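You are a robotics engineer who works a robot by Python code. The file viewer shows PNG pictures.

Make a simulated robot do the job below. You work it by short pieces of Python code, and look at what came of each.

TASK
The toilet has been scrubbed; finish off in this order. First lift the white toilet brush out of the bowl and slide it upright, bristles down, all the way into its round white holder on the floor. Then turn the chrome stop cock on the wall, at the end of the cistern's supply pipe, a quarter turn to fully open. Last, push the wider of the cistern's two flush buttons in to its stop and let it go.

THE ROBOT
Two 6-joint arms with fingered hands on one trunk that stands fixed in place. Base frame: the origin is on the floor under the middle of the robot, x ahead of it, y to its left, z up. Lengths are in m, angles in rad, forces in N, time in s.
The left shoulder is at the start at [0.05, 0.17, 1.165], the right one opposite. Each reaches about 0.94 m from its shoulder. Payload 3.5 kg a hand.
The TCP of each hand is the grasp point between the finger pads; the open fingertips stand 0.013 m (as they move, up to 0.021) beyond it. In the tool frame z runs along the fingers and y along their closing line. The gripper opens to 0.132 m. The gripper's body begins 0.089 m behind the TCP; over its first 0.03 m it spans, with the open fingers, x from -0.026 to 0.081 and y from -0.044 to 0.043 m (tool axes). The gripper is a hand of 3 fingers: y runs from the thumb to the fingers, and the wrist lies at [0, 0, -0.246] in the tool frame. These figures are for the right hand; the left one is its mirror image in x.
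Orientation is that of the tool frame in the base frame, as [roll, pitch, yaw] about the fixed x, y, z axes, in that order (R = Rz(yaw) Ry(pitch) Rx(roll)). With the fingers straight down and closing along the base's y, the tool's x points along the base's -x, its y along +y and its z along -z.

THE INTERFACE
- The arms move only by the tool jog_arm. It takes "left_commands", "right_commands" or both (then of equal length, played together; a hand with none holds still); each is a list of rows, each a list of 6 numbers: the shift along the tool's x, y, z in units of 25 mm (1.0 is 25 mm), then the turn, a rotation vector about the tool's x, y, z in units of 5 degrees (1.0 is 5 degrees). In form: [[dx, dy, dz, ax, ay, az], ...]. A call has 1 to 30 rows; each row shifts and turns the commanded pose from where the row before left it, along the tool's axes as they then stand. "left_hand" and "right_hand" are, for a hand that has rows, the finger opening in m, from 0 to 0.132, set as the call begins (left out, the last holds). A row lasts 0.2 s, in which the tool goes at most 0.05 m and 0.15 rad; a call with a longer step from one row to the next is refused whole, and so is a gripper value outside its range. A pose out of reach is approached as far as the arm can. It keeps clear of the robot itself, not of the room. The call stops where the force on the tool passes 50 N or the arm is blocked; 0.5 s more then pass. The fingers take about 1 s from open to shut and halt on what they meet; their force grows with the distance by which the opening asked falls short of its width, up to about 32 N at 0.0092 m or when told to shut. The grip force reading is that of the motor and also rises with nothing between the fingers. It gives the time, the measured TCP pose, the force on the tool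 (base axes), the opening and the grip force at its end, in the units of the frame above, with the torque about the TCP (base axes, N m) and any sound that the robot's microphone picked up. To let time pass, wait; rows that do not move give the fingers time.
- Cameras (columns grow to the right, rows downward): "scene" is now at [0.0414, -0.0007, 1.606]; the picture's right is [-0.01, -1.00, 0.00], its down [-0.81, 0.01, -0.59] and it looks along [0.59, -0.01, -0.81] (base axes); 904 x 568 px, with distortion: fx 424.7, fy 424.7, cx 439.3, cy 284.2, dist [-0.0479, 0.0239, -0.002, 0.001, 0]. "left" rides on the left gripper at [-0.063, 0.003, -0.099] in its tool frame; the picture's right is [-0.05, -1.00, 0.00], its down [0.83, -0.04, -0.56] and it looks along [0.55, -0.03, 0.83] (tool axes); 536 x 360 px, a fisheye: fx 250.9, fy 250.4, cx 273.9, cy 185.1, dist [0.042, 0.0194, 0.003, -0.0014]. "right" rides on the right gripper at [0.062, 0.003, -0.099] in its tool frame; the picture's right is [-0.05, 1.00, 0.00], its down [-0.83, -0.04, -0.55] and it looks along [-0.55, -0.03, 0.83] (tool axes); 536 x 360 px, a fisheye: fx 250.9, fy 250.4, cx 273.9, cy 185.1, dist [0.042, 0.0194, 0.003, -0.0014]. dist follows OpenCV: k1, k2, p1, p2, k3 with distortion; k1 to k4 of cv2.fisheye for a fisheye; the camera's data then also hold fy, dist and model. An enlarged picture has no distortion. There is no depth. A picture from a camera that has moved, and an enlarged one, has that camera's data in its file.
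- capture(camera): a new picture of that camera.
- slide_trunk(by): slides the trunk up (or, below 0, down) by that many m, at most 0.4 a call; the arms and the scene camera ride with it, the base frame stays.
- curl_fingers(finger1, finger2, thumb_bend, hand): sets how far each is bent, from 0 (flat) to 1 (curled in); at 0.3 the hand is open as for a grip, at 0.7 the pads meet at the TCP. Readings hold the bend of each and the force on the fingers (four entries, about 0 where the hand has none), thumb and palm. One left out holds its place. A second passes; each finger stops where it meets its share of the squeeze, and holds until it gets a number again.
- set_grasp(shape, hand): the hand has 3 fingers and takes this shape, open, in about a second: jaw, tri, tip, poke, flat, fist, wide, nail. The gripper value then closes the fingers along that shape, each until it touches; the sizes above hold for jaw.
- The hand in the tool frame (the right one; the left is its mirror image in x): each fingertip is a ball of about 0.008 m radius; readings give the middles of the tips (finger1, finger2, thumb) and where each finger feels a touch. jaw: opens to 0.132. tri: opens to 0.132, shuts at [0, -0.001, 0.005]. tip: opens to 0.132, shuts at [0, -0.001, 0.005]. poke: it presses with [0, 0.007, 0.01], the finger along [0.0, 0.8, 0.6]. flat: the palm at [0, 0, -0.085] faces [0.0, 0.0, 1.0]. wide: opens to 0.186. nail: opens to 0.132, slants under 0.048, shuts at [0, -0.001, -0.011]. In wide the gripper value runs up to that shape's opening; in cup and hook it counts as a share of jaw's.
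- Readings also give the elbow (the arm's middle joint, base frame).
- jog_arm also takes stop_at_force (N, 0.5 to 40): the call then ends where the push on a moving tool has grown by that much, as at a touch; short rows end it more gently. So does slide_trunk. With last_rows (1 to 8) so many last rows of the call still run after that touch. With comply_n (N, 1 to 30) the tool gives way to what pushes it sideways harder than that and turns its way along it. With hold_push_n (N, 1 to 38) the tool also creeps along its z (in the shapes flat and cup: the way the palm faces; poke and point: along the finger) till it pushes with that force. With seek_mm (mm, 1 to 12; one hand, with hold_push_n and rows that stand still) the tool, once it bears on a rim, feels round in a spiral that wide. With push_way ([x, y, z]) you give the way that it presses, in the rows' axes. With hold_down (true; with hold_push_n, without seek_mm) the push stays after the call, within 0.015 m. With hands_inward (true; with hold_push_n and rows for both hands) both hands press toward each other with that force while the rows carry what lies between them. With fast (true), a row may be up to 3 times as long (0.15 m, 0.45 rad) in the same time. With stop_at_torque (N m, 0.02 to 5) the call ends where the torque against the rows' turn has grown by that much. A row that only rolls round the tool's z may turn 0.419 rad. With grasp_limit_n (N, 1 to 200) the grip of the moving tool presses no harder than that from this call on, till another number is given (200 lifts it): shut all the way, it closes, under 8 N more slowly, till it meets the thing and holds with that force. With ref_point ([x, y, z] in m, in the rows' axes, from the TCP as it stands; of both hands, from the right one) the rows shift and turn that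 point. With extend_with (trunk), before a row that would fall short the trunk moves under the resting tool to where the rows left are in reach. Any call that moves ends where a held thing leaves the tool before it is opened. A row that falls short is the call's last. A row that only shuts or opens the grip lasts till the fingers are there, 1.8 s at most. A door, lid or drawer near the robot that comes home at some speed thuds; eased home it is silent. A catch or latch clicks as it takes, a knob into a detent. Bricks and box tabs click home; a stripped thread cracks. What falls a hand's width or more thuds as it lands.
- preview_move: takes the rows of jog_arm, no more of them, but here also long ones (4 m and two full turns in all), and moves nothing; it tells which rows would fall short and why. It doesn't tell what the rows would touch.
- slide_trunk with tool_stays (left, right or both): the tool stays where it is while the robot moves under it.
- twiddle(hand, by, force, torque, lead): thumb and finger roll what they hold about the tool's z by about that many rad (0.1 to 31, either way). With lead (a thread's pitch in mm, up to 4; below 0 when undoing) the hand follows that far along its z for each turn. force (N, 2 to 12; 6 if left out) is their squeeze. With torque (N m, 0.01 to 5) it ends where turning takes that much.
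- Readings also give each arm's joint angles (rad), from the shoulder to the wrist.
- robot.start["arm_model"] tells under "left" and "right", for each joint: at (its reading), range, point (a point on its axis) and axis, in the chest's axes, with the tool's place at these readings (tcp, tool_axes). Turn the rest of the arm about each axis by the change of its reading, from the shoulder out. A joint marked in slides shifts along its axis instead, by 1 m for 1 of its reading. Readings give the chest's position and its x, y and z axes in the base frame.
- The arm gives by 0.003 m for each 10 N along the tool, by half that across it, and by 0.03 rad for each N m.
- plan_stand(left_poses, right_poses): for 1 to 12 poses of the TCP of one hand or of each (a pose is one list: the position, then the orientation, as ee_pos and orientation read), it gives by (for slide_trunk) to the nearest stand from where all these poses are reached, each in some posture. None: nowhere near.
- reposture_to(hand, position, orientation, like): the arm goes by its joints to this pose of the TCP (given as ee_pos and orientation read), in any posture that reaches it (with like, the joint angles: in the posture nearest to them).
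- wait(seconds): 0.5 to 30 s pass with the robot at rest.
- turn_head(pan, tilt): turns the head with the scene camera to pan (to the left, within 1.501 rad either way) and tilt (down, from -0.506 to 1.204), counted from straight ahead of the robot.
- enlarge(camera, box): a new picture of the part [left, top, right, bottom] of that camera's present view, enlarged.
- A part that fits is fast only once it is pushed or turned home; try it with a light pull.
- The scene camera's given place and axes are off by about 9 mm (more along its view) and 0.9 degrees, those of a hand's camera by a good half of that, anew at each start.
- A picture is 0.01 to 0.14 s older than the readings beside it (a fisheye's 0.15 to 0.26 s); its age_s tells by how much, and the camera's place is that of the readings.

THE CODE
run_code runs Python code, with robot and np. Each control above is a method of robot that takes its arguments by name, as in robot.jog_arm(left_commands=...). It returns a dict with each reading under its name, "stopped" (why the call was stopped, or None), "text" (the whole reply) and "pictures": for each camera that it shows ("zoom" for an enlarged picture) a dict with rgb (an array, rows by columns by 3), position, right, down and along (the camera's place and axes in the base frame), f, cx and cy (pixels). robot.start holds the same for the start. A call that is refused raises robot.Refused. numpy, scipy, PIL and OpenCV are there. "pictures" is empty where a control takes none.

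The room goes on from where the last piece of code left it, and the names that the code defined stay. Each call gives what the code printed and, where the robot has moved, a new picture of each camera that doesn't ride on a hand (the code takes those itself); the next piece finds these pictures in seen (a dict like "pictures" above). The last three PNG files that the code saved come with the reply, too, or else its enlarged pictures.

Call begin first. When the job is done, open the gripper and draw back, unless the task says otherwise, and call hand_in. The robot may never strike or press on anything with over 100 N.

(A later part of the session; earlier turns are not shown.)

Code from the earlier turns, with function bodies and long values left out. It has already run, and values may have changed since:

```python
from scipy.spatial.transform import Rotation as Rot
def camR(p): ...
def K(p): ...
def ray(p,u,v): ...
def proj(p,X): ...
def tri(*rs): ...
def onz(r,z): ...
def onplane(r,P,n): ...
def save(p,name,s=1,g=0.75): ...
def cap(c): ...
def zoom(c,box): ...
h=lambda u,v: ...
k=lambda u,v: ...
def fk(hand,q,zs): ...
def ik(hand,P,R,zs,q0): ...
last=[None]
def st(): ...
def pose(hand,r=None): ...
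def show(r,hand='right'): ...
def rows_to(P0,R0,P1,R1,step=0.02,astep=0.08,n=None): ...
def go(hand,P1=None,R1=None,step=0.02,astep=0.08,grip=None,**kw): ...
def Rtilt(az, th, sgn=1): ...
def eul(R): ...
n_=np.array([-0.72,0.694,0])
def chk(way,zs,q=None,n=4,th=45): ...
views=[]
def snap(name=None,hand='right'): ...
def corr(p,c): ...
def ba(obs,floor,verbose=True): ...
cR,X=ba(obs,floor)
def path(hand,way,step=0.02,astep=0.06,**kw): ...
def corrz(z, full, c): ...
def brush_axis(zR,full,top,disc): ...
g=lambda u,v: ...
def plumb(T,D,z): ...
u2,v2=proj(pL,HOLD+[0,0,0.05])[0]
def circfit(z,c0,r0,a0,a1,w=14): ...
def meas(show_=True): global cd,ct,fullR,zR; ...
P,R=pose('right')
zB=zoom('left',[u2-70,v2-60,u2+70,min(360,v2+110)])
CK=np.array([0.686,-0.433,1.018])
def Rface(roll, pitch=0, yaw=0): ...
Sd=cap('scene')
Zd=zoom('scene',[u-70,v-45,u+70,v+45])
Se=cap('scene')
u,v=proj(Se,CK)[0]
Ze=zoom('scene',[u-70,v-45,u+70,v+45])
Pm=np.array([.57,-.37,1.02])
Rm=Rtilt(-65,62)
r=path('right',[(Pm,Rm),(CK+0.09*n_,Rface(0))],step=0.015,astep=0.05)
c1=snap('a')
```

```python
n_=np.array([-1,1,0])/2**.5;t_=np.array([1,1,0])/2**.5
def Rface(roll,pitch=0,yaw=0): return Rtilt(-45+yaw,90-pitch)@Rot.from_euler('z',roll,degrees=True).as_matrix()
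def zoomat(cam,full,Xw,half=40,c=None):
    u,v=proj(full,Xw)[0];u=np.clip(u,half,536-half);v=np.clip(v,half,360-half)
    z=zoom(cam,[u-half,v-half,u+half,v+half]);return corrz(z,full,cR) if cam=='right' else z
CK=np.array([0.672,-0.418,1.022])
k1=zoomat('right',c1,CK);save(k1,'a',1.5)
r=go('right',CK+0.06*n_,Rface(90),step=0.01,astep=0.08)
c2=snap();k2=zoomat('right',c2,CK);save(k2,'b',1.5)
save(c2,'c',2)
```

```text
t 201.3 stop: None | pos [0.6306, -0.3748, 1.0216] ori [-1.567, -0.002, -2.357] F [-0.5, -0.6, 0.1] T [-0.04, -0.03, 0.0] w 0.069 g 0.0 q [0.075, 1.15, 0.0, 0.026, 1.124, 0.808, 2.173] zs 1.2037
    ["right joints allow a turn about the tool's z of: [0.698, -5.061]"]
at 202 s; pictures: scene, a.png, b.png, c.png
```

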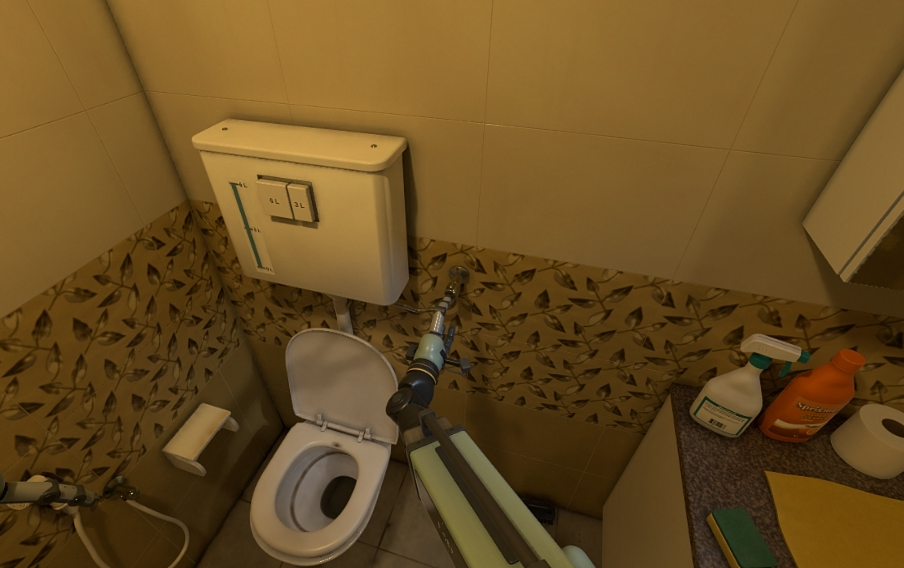

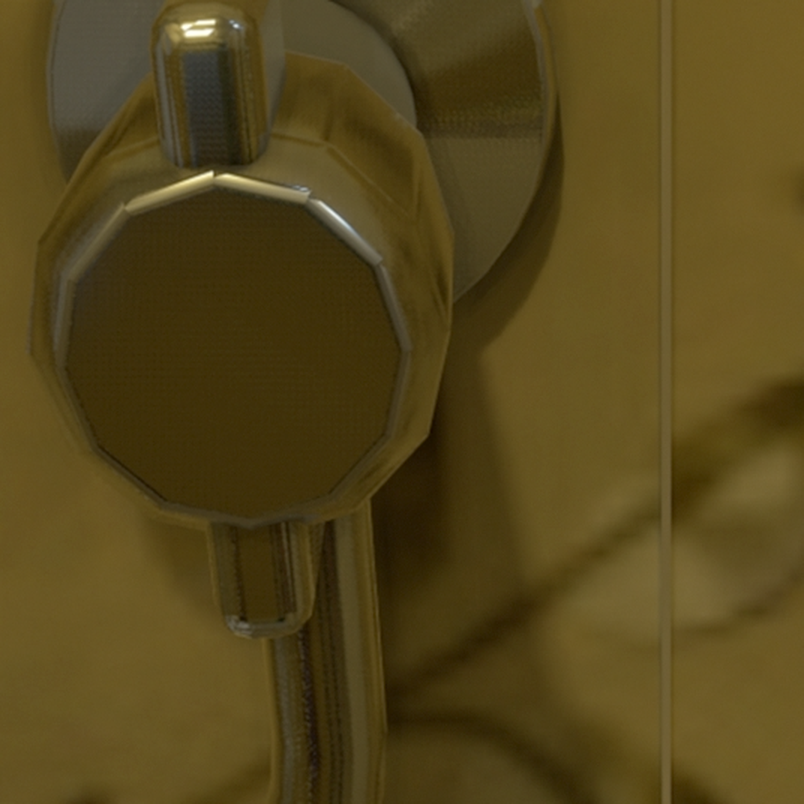

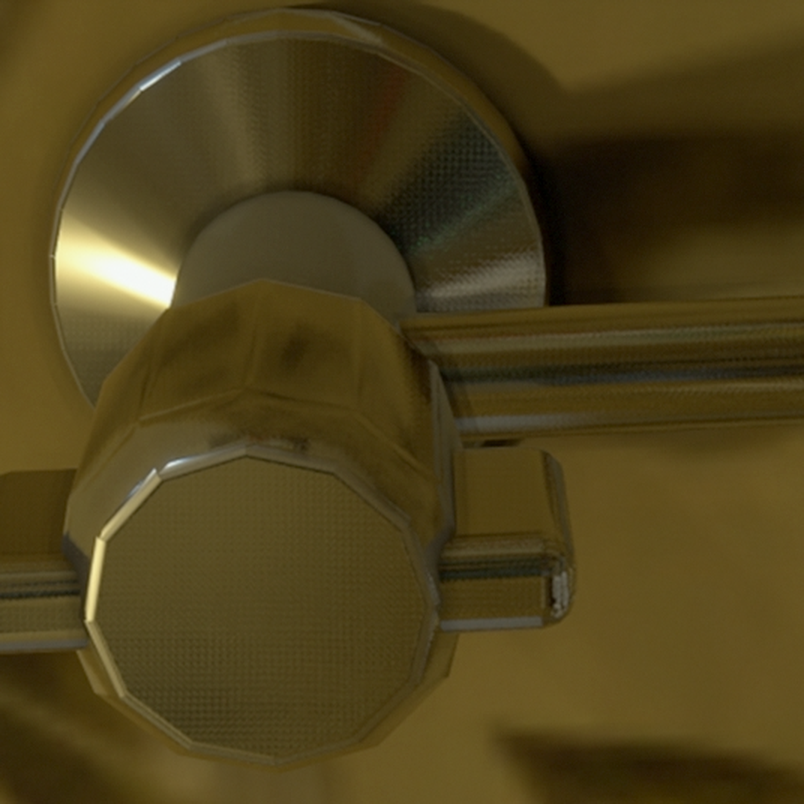

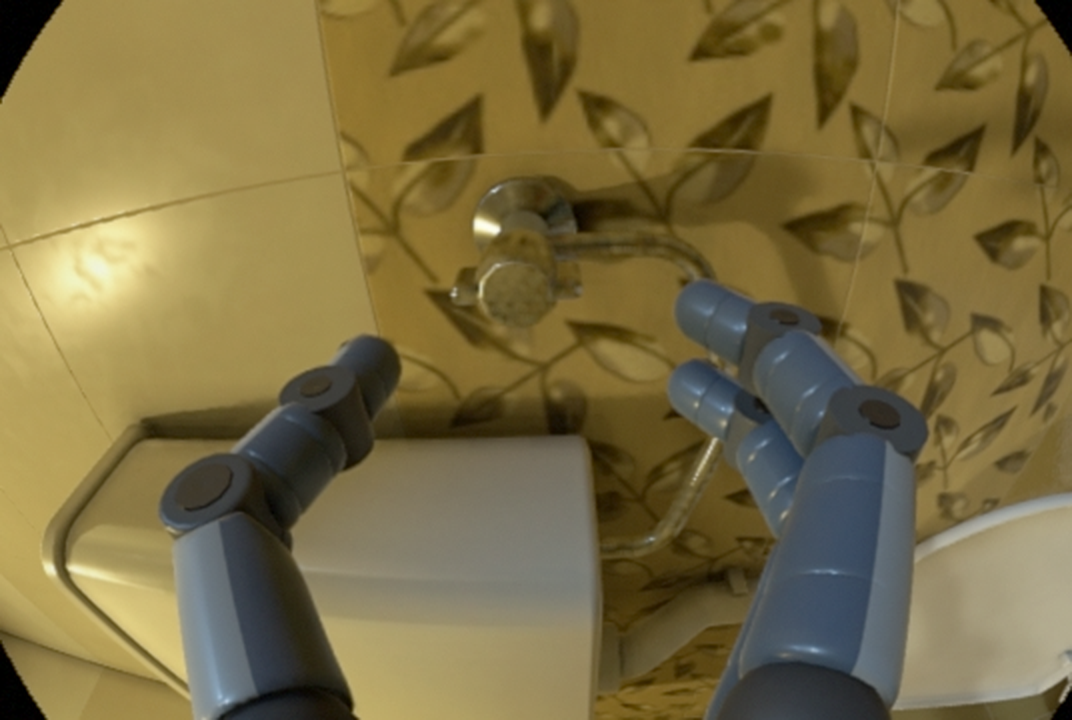

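```python
e=lambda u,v:((u-.25)/1.5,(v-.25)/1.5)
FC,res=tri(ray(k1,*e(233,353)),ray(k2,*e(261,607)));print('face',FC,res)
for nm,a,b in [('vtop',(215,183),(94,616)),('vbot',(251,519),(427,600)),('vright',(401,350),(250,456)),('vleft',(65,364),(274,756)),('wingbot',(255,628),(560,595))]:
    Xp,res=tri(ray(k1,*e(*a)),ray(k2,*e(*b)));print(nm,np.array([(Xp-FC)@n_,(Xp-FC)@t_,(Xp-FC)[2]]),res)
# side profile on the horizontal plane through the axis, from the side camera
for nm,q in [('chamfer end',(247,388)),('knob rear',(268,281)),('rose edge',(287,8))]:
    Xp=onz(ray(k2,*e(*q)),FC[2]) ; 
    for rad in (0.015,0.016,0.017):
        Xp=onplane(ray(k2,*e(*q)),FC-rad*t_,t_);print(nm,rad,round((Xp-FC)@n_,4),end='; ')
    print()
for nm,q in [('wing front',(500,540)),('wing rear',(500,450)),('pipe',(520,375))]:
    Xp=onplane(ray(k2,*e(*q)),FC-0.003*t_,t_);print(nm,round((Xp-FC)@n_,4),round((Xp-FC)[2],4))
for d in (0.008,0.012):
    print('dia',np.linalg.norm(onplane(ray(k1,*e(29,330)),FC-d*n_,n_)-onplane(ray(k1,*e(450,310)),FC-d*n_,n_)))
Xp,res=tri(ray(corr(c1,cR),*h(290,262)),ray(corr(c2,cR),*h(587,438)));print('cistern rear corner',(Xp-FC)@n_,(Xp-FC)@t_,(Xp-FC)[2],res)
print('rose',tri(ray(corr(c1,cR),*h(519,180)),ray(corr(c2,cR),*h(524,224)))[0]-FC)
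```

```text
face [ 0.6789 -0.4112  1.031 ] [0.0005, 0.0005]
vtop [ 0.0006 -0.0001  0.0121] [0.0004, 0.0004]
vbot [ 0.0008 -0.0002 -0.0122] [0.0004, 0.0004]
vright [ 0.0008 -0.012  -0.0002] [0.0006, 0.0006]
vleft [ 0.0006  0.0121 -0.    ] [0.0005, 0.0005]
wingbot [-0.0009  0.0006 -0.0219] [0.0004, 0.0004]
chamfer end 0.015 -0.0032; chamfer end 0.016 -0.0005; chamfer end 0.017 0.0022; 
knob rear 0.015 -0.0266; knob rear 0.016 -0.0235; knob rear 0.017 -0.0204; 
rose edge 0.015 -0.1219; rose edge 0.016 -0.1172; rose edge 0.017 -0.1125; 
wing front -0.0022 -0.0179
wing rear -0.0194 -0.0186
pipe -0.0357 -0.0209
dia 0.03155110475988488
dia 0.032281119546523004
cistern rear corner -0.06576315997400099 0.12524165273074964 -0.02784165184907894 [0.0017, 0.0017]
rose [ 0.0572 -0.0574  0.0003]
at 202 s; pictures: none, as the robot has not moved
```

```python
Rk=Rface(-22)
r=go('right',FC+0.05*n_,Rk,step=0.01,astep=0.1,grip=0.06)
Pk=FC-0.008*n_-0.001*Rk[:,1]
r=go('right',Pk+0.025*n_,Rk,step=0.005)
c3=snap();k3=zoomat('right',c3,FC,50);save(k3,'a',1.5)
print('pred face px',proj(k3,FC)*1.5)
r=go('right',Pk,Rk,step=0.004,stop_at_force=5)
c4=snap('b');k4=zoomat('right',c4,FC,70);save(k4,'c',1.5)
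print('pred face px',proj(k4,FC)*1.5)
P,R=pose('right');print('face in tool',R.T@(FC-P))
```

```text
t 206.3 stop: None | pos [0.643, -0.3758, 1.0317] ori [1.565, -1.192, 0.795] F [0.5, 0.9, -0.5] T [0.0, -0.02, 0.01] w 0.0596 g 0.1 q [0.077, 1.18, 0.0, 0.031, 1.145, 0.787, 0.19] zs 1.2037
    ["right joints allow a turn about the tool's z of: [2.793, -3.142]"]
t 208.3 stop: None | pos [0.6662, -0.4002, 1.0297] ori [1.561, -1.186, 0.795] F [0.5, 0.9, 0.4] T [-0.03, -0.01, 0.02] w 0.0596 g 0.0 q [0.124, 1.199, 0.0, 0.058, 1.129, 0.749, 0.183] zs 1.2037
    ["right joints allow a turn about the tool's z of: [2.793, -3.142]"]
pred face px [[371.6075 471.5152]]
t 210.5 stop: None | pos [0.6858, -0.4165, 1.0312] ori [1.561, -1.186, 0.795] F [0.1, 0.2, 0.3] T [-0.01, -0.02, 0.0] w 0.0596 g 0.0 q [0.154, 1.218, 0.0, 0.079, 1.126, 0.716, 0.175] zs 1.2037
    ["right joints allow a turn about the tool's z of: [2.793, -3.142]"]
pred face px [[382.4532 446.3794]]
face in tool [-0.0007  0.0013 -0.0085]
at 211 s; pictures: scene, a.png, b.png, c.png
```

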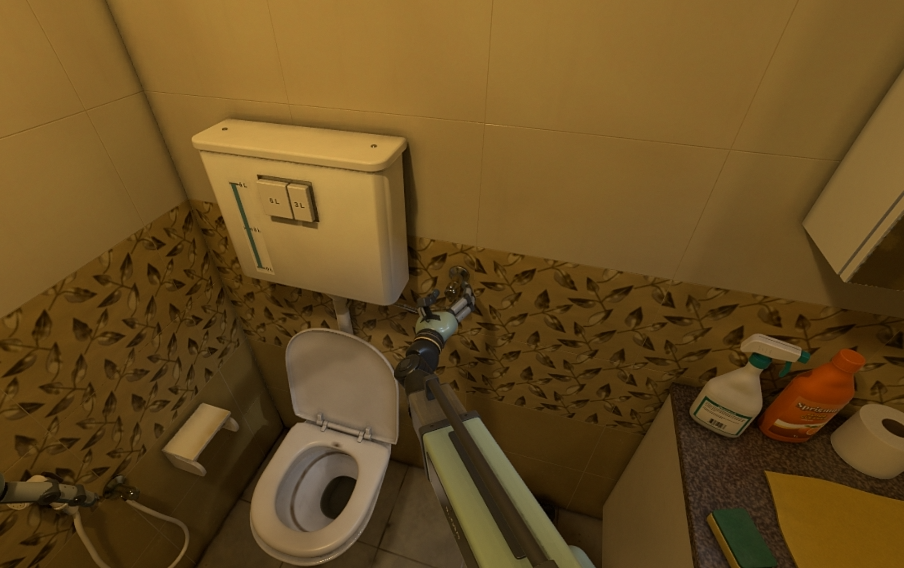

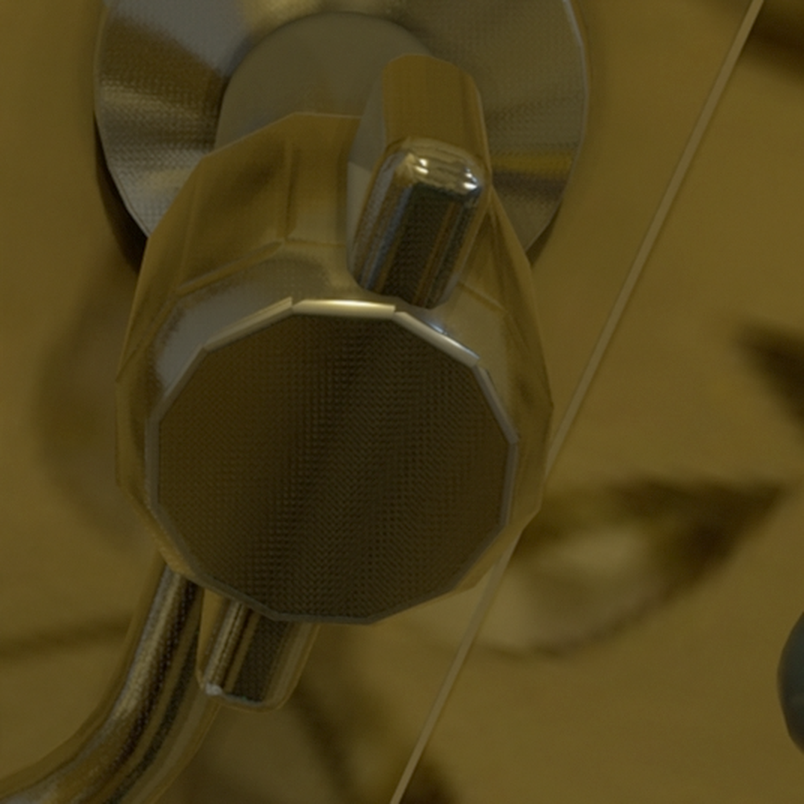

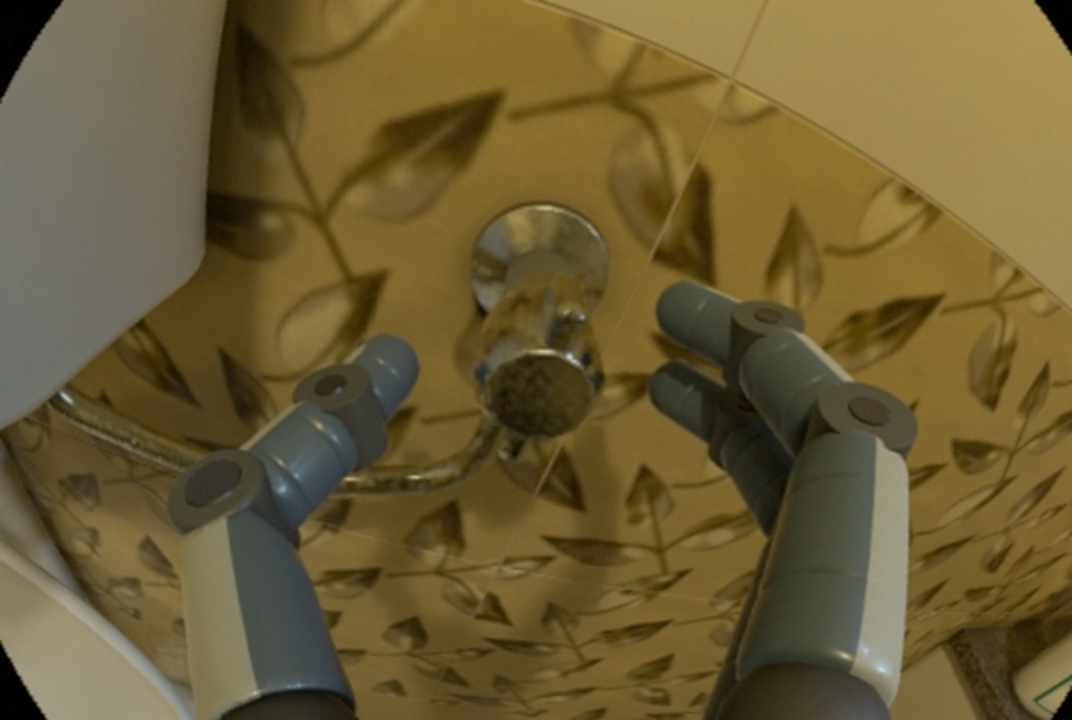

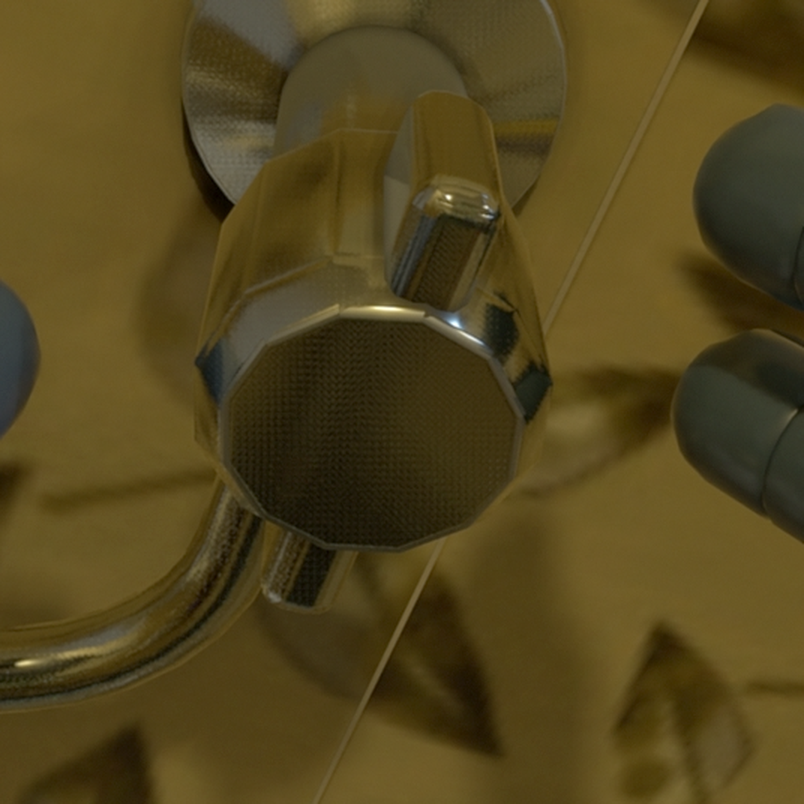

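```python
r=robot.jog_arm(right_commands=[[0]*6]*6,right_hand=0.0,grasp_limit_n=8);show(r);print(r['right_fingertips'],r['right_finger forces'])
r=robot.jog_arm(right_commands=[[0]*6]*6,right_hand=0.0,grasp_limit_n=24);show(r);print(r['right_fingertips'],r['right_finger forces'])
Pk0,Rk0=pose('right')
def rollnow():
    P,R=pose('right');return np.degrees(Rot.from_matrix(Rk0.T@R).as_rotvec())
def knobpic(nm):
    c=snap();k=zoomat('right',c,FC-0.01*n_,80);save(k,nm,1.5);return k
ka=knobpic('a')
r=robot.jog_arm(right_commands=[[0,0,0,0,0,-0.3]]*10,stop_at_torque=0.5);show(r);print(r['right_fingertips'],r['right_finger forces'],rollnow())
kb=knobpic('b')
```

```text
t 213.6 stop: None | pos [0.6858, -0.4161, 1.0309] ori [1.58, -1.185, 0.774] F [1.6, 0.4, 0.9] T [0.01, -0.03, -0.03] w 0.0249 g 5.4 q [0.154, 1.22, 0.0, 0.077, 1.14, 0.71, 0.161] zs 1.2037
    ["right joints allow a turn about the tool's z of: [2.793, -3.142]"]
[[0.0119, 0.0185, 0.0047], [-0.012, 0.021, 0.0046], [-0.0004, -0.0219, 0.0038]] [2.6, 2.4, 0.0, 0.0, 5.6, 0.0]
t 214.9 stop: None | pos [0.6861, -0.4163, 1.0309] ori [1.58, -1.186, 0.775] F [1.4, 0.2, 2.7] T [0.01, -0.07, -0.04] w 0.024 g 24.1 q [0.154, 1.22, 0.0, 0.077, 1.14, 0.71, 0.162] zs 1.2037
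    ["right joints allow a turn about the tool's z of: [2.793, -3.142]"]
[[0.0116, 0.0175, 0.0051], [-0.0126, 0.0202, 0.0047], [-0.0002, -0.0208, 0.0043]] [10.6, 10.2, 0.0, 0.0, 21.8, 0.0]
t 217.8 stop: None | pos [0.6847, -0.4154, 1.0314] ori [1.574, -0.928, 0.779] F [2.3, -0.6, 0.3] T [0.08, -0.11, -0.04] w 0.0237 g 23.8 q [0.15, 1.22, 0.0, 0.079, 1.14, 0.717, -0.094] zs 1.2036
    ["right joints allow a turn about the tool's z of: [2.967, -2.793]"]
[[0.0116, 0.0175, 0.0051], [-0.0126, 0.0202, 0.0047], [-0.0002, -0.0208, 0.0043]] [10.5, 11.5, 0.1, 0.0, 22.6, 0.0] [ -0.1417   0.0212 -14.7827]
at 218 s; pictures: scene, a.png, b.png
```

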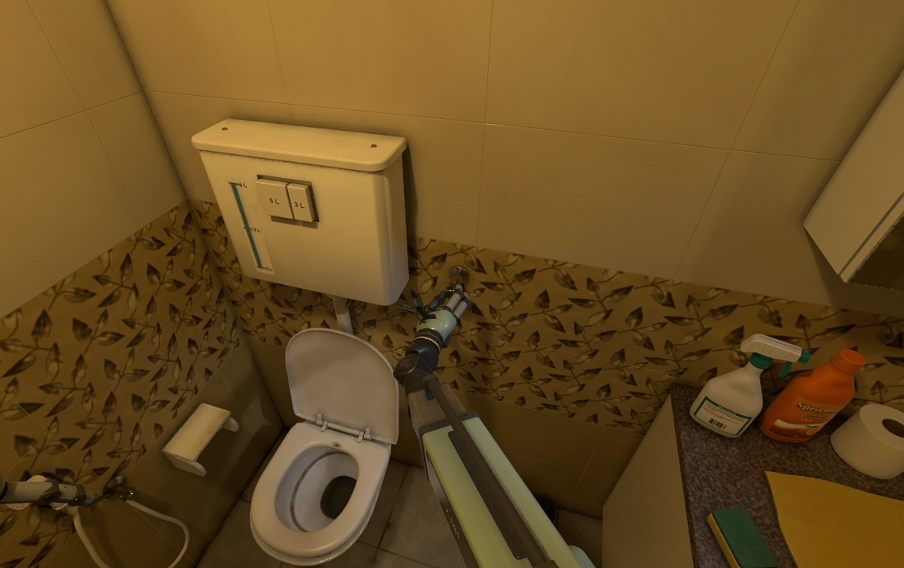

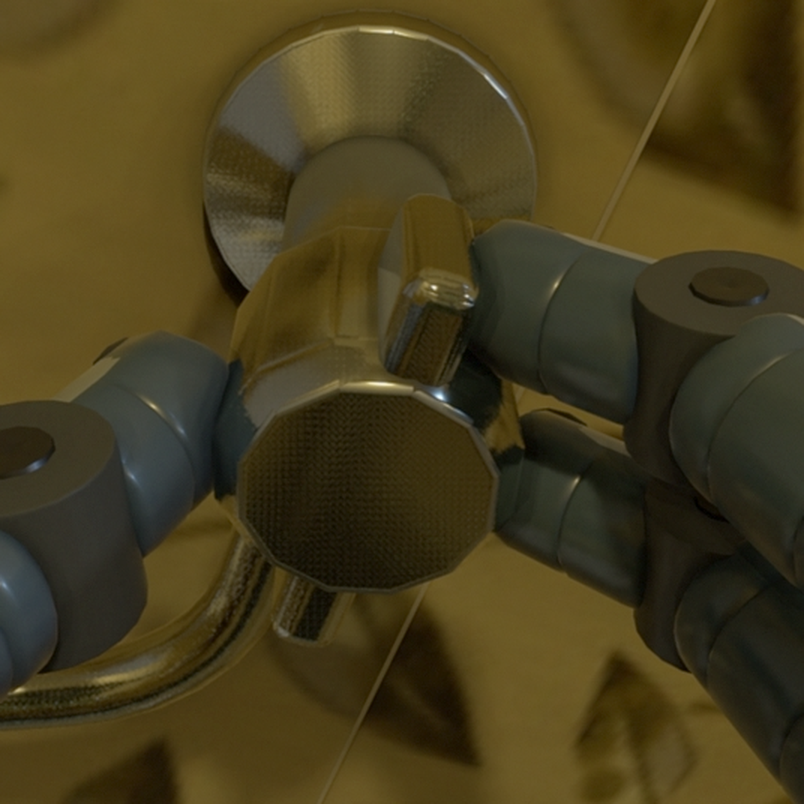

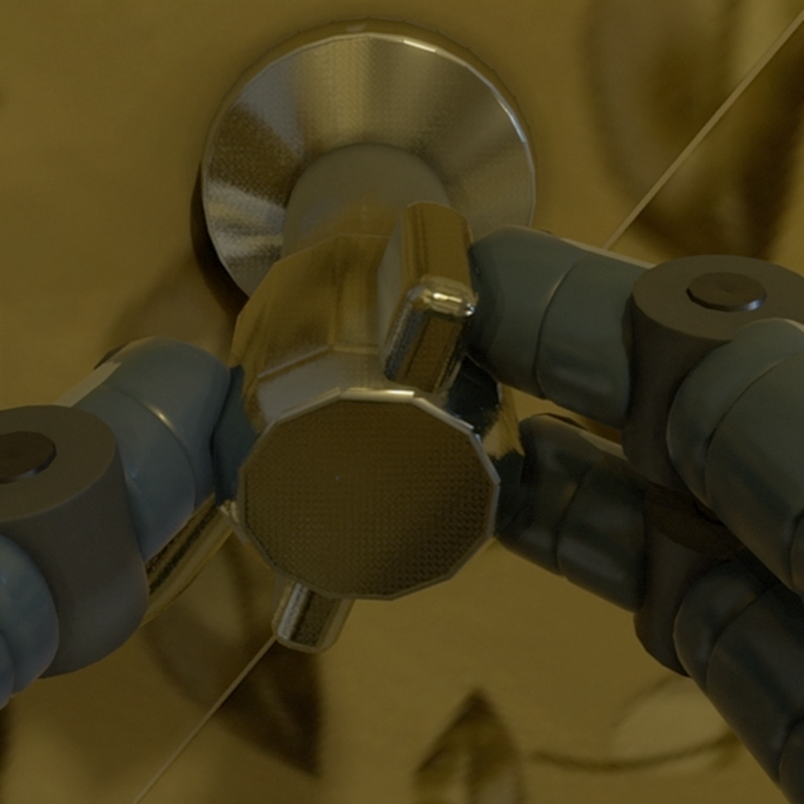

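```python
for i in range(2):
    r=robot.jog_arm(right_commands=[[0,0,0,0,0,-0.5]]*12,stop_at_torque=0.4);show(r);print(r['right_finger forces'],rollnow())
    if r['stopped']:break
if not r['stopped']:
    r=robot.jog_arm(right_commands=[[0,0,0,0,0,-0.2]]*24,stop_at_torque=0.3);show(r);print(r['right_finger forces'],rollnow())
kc=knobpic('a');save(views[-1],'b',2)
```

```text
t 221.1 stop: None | pos [0.6855, -0.415, 1.0298] ori [1.573, -0.406, 0.779] F [1.4, -1.9, -0.4] T [0.08, -0.09, 0.03] w 0.0236 g 23.8 q [0.148, 1.218, 0.0, 0.079, 1.141, 0.719, -0.614] zs 1.2019
    ["right joints allow a turn about the tool's z of: [3.491, -2.269]"]
[11.0, 11.9, 0.0, 0.0, 22.9, 0.0] [ -0.2125  -0.0904 -44.6909]
t 224.0 stop: None | pos [0.6853, -0.4152, 1.0296] ori [1.579, 0.121, 0.786] F [-1.2, -2.3, -2.9] T [0.1, -0.07, -0.03] w 0.0235 g 24.1 q [0.152, 1.22, 0.0, 0.077, 1.141, 0.71, -1.143] zs 1.2018
    ["right joints allow a turn about the tool's z of: [4.014, -1.745]"]
[10.0, 10.6, 0.1, 0.0, 26.7, 0.0] [  0.295   -0.0681 -74.887 ]
t 229.8 stop: stopped in row 22 (right hand): the torque grew by the amount asked; the commanded pose is now the measured one | pos [0.6869, -0.4147, 1.0302] ori [1.581, 0.469, 0.784] F [0.8, -1.2, 1.1] T [0.3, -0.21, 0.02] w 0.0242 g 24.2 q [0.152, 1.22, 0.0, 0.077, 1.15, 0.712, -1.499] zs 1.2019
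    ["right joints allow a turn about the tool's z of: [4.538, -1.396]", 'stopped in row 22 (right hand): the torque grew by the amount asked; the commanded pose is now the measured one']
[11.4, 12.1, 0.0, 0.1, 23.3, 0.0] [  0.2469  -0.3774 -94.8246]
at 230 s; pictures: scene, a.png, b.png
```

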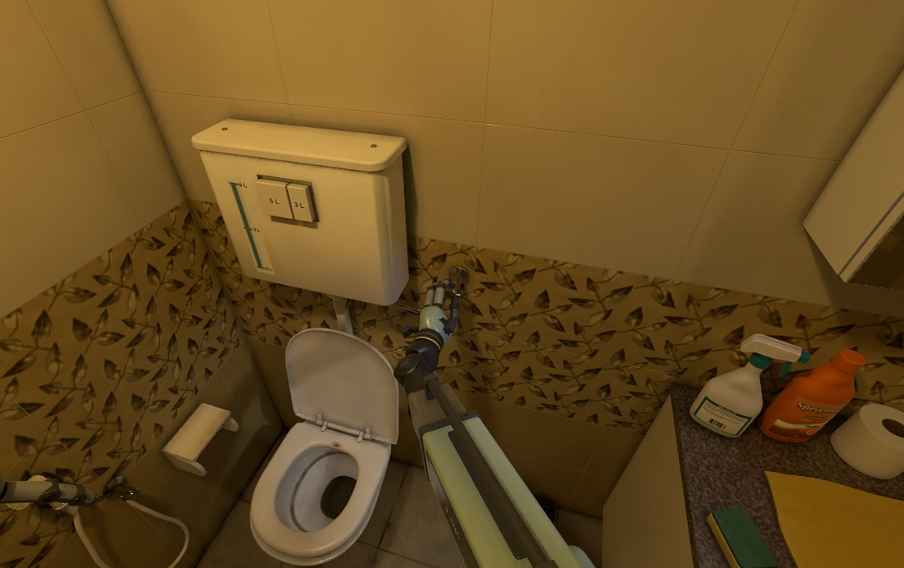

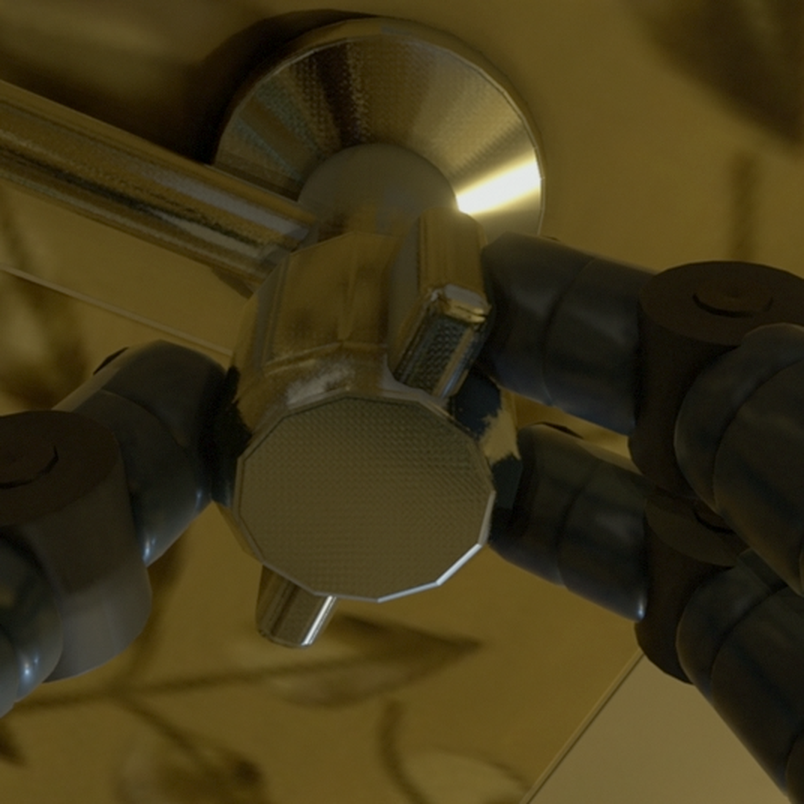

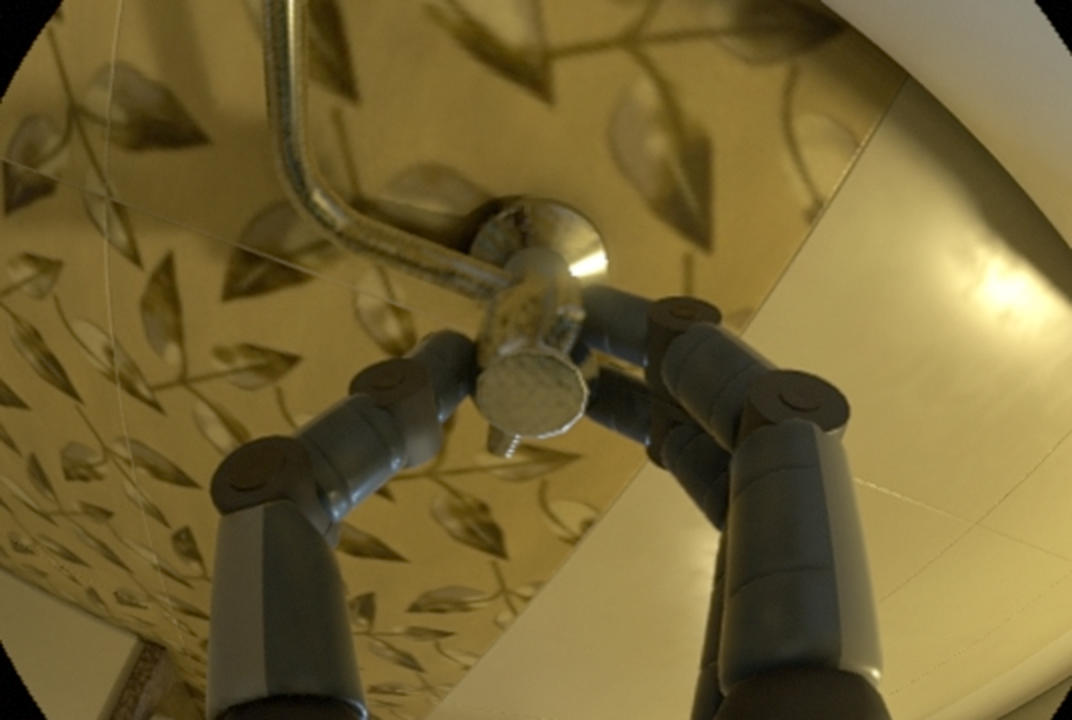

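```python
r=robot.jog_arm(right_commands=[[0]*6]*5,right_hand=0.065);show(r)
P,R=pose('right')
r=go('right',P+0.06*n_,R,step=0.008)
r=go('right',FC+0.06*n_,Rface(0),step=0.01,astep=0.1)
kd=knobpic('a')
u,v=proj(Se,FC)[0];Zf=zoom('scene',[u-70,v-45,u+70,v+45]);save(Zf,'b')
```

```text
t 232.2 stop: None | pos [0.6846, -0.4149, 1.0311] ori [1.58, 0.482, 0.782] F [0.3, -0.1, 0.2] T [0.02, -0.01, -0.01] w 0.0646 g 0.0 q [0.15, 1.22, 0.0, 0.077, 1.148, 0.714, -1.51] zs 1.2019
    ["right joints allow a turn about the tool's z of: [4.538, -1.396]"]
t 234.3 stop: None | pos [0.6419, -0.3702, 1.0303] ori [1.58, 0.482, 0.782] F [0.8, 0.5, 0.0] T [-0.07, 0.03, -0.02] w 0.0646 g 0.0 q [0.063, 1.185, 0.0, 0.033, 1.18, 0.803, -1.508] zs 1.2033
    ["right joints allow a turn about the tool's z of: [4.538, -1.396]"]
t 238.9 stop: None | pos [0.6372, -0.372, 1.0308] ori [-0.609, -1.567, 2.967] F [0.1, -0.2, -1.6] T [0.0, 0.01, -0.01] w 0.0646 g 0.0 q [0.068, 1.175, 0.0, 0.03, 1.15, 0.801, 0.571] zs 1.2033
    ["right joints allow a turn about the tool's z of: [2.443, -3.491]"]
at 239 s; pictures: scene, a.png, b.png
```

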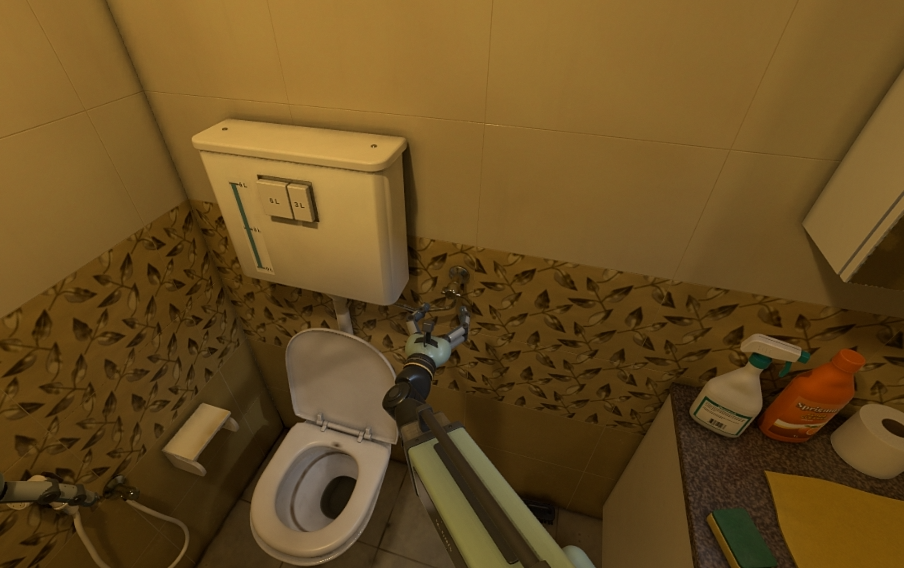

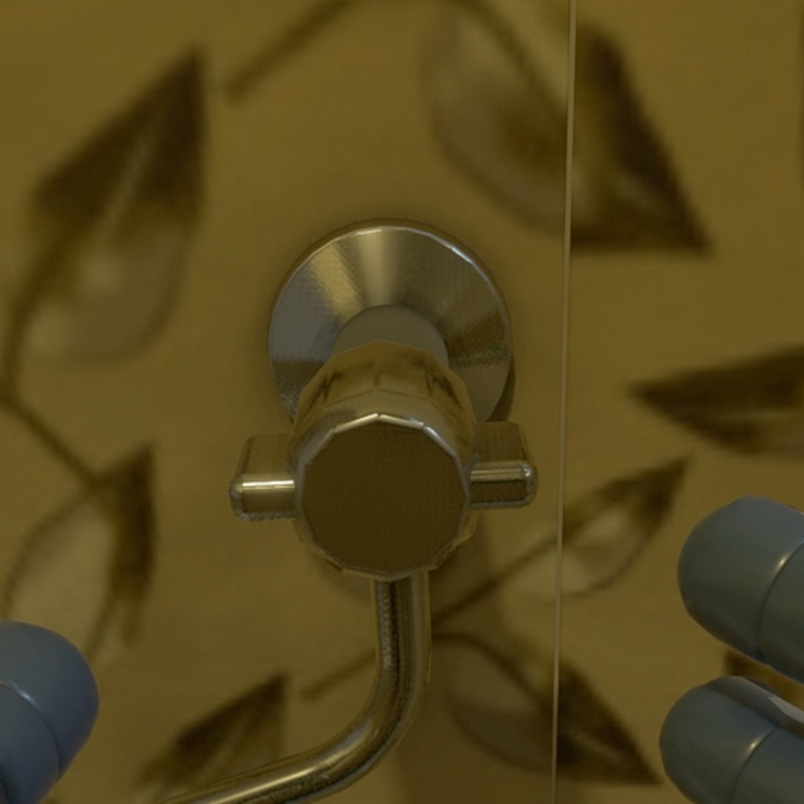

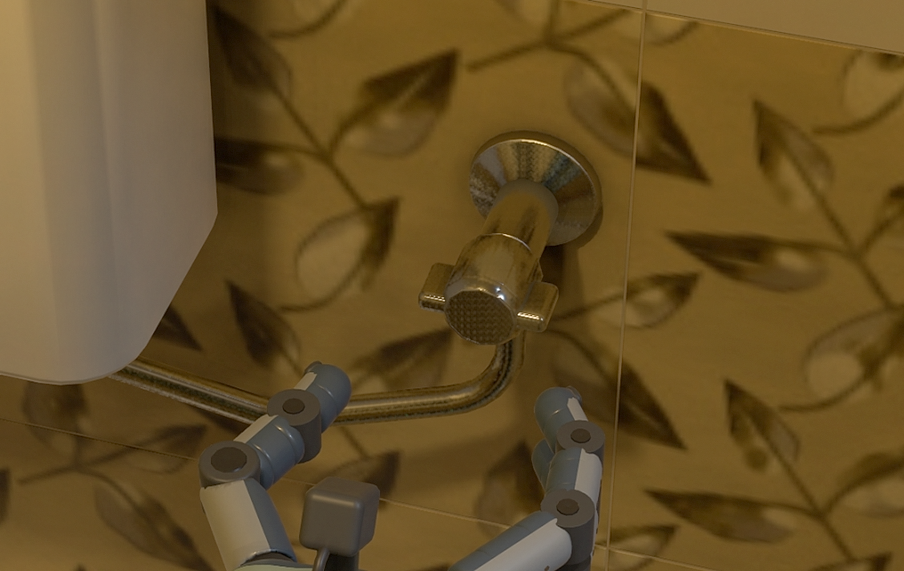

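```python
a=onplane(ray(kd,*e(242,521)),FC-0.002*n_,n_);b=onplane(ray(kd,*e(526,505)),FC-0.002*n_,n_)
print('wing angle from level',np.degrees(np.arctan2((b-a)[2],-(b-a)@t_)))
BT=np.array([0.887,-0.118,1.252])
Rb=Rface(90,0,7)
way=[([0.614,-0.294,1.03],Rface(0)),([0.644,-0.174,1.12],Rface(30)),(BT+0.10*n_,Rb)]
q=last[0]['right_joint angles']
for P_,R_ in way+[(BT-0.01*n_,Rb)]:
    q,m=ik('right',np.array(P_),R_,1.203,q);print(q,m)
r=robot.jog_arm(right_commands=[[0]*6]*5,right_hand=0.0,grasp_limit_n=30);show(r)
r=path('right',way[:1],step=0.01)
if not r['stopped']: r=path('right',way[1:],step=0.02,astep=0.08)
robot.turn_head(pan=-0.1,tilt=0.65)
b1=snap('a');print(last[0]['right_fingertips'])
```

```text
wing angle from level 0.42939521636760797
[-0.1281  1.1539  0.      0.0091  1.2681  0.9778  0.5097] 0.037
[-0.3855  1.3876  0.      0.0401  1.4942  1.1778  0.7218] 0.16
[-0.4474  1.6465  0.      0.2158  1.6086  1.112   1.4861] 0.254
[-0.2938  1.6415  0.      0.2601  1.6208  0.9588  1.4841] 0.076
t 243.2 stop: None | pos [0.6372, -0.372, 1.0308] ori [0.2, -1.57, 2.157] F [-0.1, -0.2, 0.4] T [-0.02, 0.01, -0.05] w 0.0001 g 29.1 q [0.068, 1.175, 0.0, 0.03, 1.15, 0.803, 0.569] zs 1.2033
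    ["right joints allow a turn about the tool's z of: [2.443, -3.491]"]
t 246.0 stop: None | pos [0.6142, -0.2931, 1.0285] ori [0.214, -1.567, 2.143] F [-0.7, 0.0, 0.4] T [0.0, -0.02, -0.01] w 0.0001 g 29.6 q [-0.129, 1.154, 0.0, 0.01, 1.264, 0.979, 0.511] zs 1.2033
    ["right joints allow a turn about the tool's z of: [2.443, -3.491]"]
t 251.4 stop: None | pos [0.8184, -0.0464, 1.2529] ori [-1.571, 0.004, -2.234] F [-0.4, 0.2, -0.8] T [-0.01, -0.02, -0.01] w 0.0001 g 30.4 q [-0.447, 1.649, 0.0, 0.218, 1.609, 1.112, 1.489] zs 1.2033
    ["right joints allow a turn about the tool's z of: [1.396, -4.363]"]
[[0.0129, 0.0016, 0.003], [-0.012, -0.0004, 0.0044], [-0.0003, 0.0005, 0.0012]]
at 255 s; pictures: scene, a.png
```

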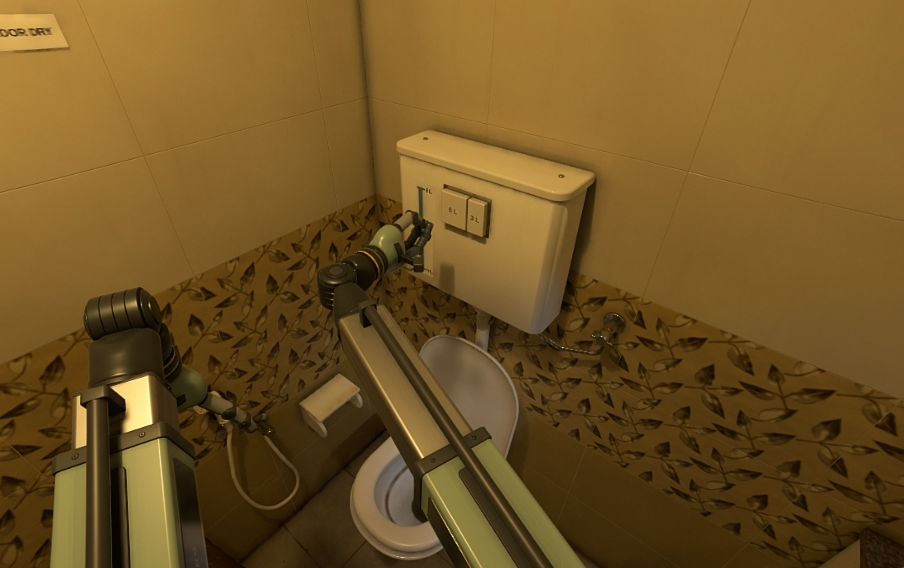

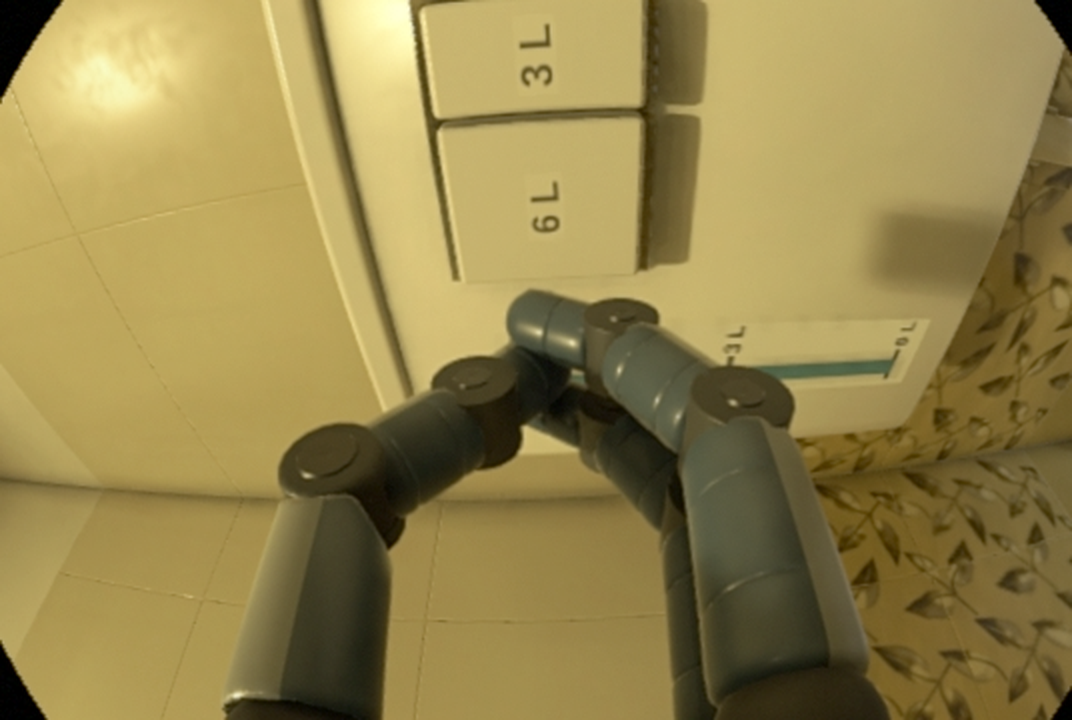

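```python
pb1=corr(b1,cR)
for nm,q in [('6L',(546,207)),('tr',(438,127)),('br',(643,114)),('tl',(462,281)),('bl',(636,273))]:
    Xp=onplane(ray(pb1,*h(*q)),BT,n_);print(nm,Xp,'t',round((Xp-BT)@t_,4),'z',round((Xp-BT)[2],4))
r=go('right',BT+0.05*n_+[0,0,-0.04],Rb,step=0.01)
b2=snap('a')
Sg=cap('scene');u,v=proj(Sg,BT)[0]
Zg=zoom('scene',[u-80,v-40,u+80,v+70]);save(Zg,'b')
```

```text
6L [ 0.8878 -0.1172  1.25  ] t 0.0011 z -0.002
tr [ 0.8625 -0.1425  1.2878] t -0.0347 z 0.0358
br [ 0.8622 -0.1428  1.2127] t -0.0351 z -0.0393
tl [ 0.9102 -0.0948  1.2882] t 0.0328 z 0.0362
bl [ 0.9106 -0.0944  1.2129] t 0.0334 z -0.0391
t 258.7 stop: None | pos [0.8513, -0.0838, 1.2129] ori [-1.569, 0.003, -2.234] F [-0.2, -0.4, -0.6] T [0.0, -0.02, -0.01] w 0.0001 g 30.1 q [-0.374, 1.588, 0.0, 0.232, 1.58, 1.037, 1.557] zs 1.2033
    ["right joints allow a turn about the tool's z of: [1.396, -4.538]"]
at 262 s; pictures: scene, a.png, b.png
```

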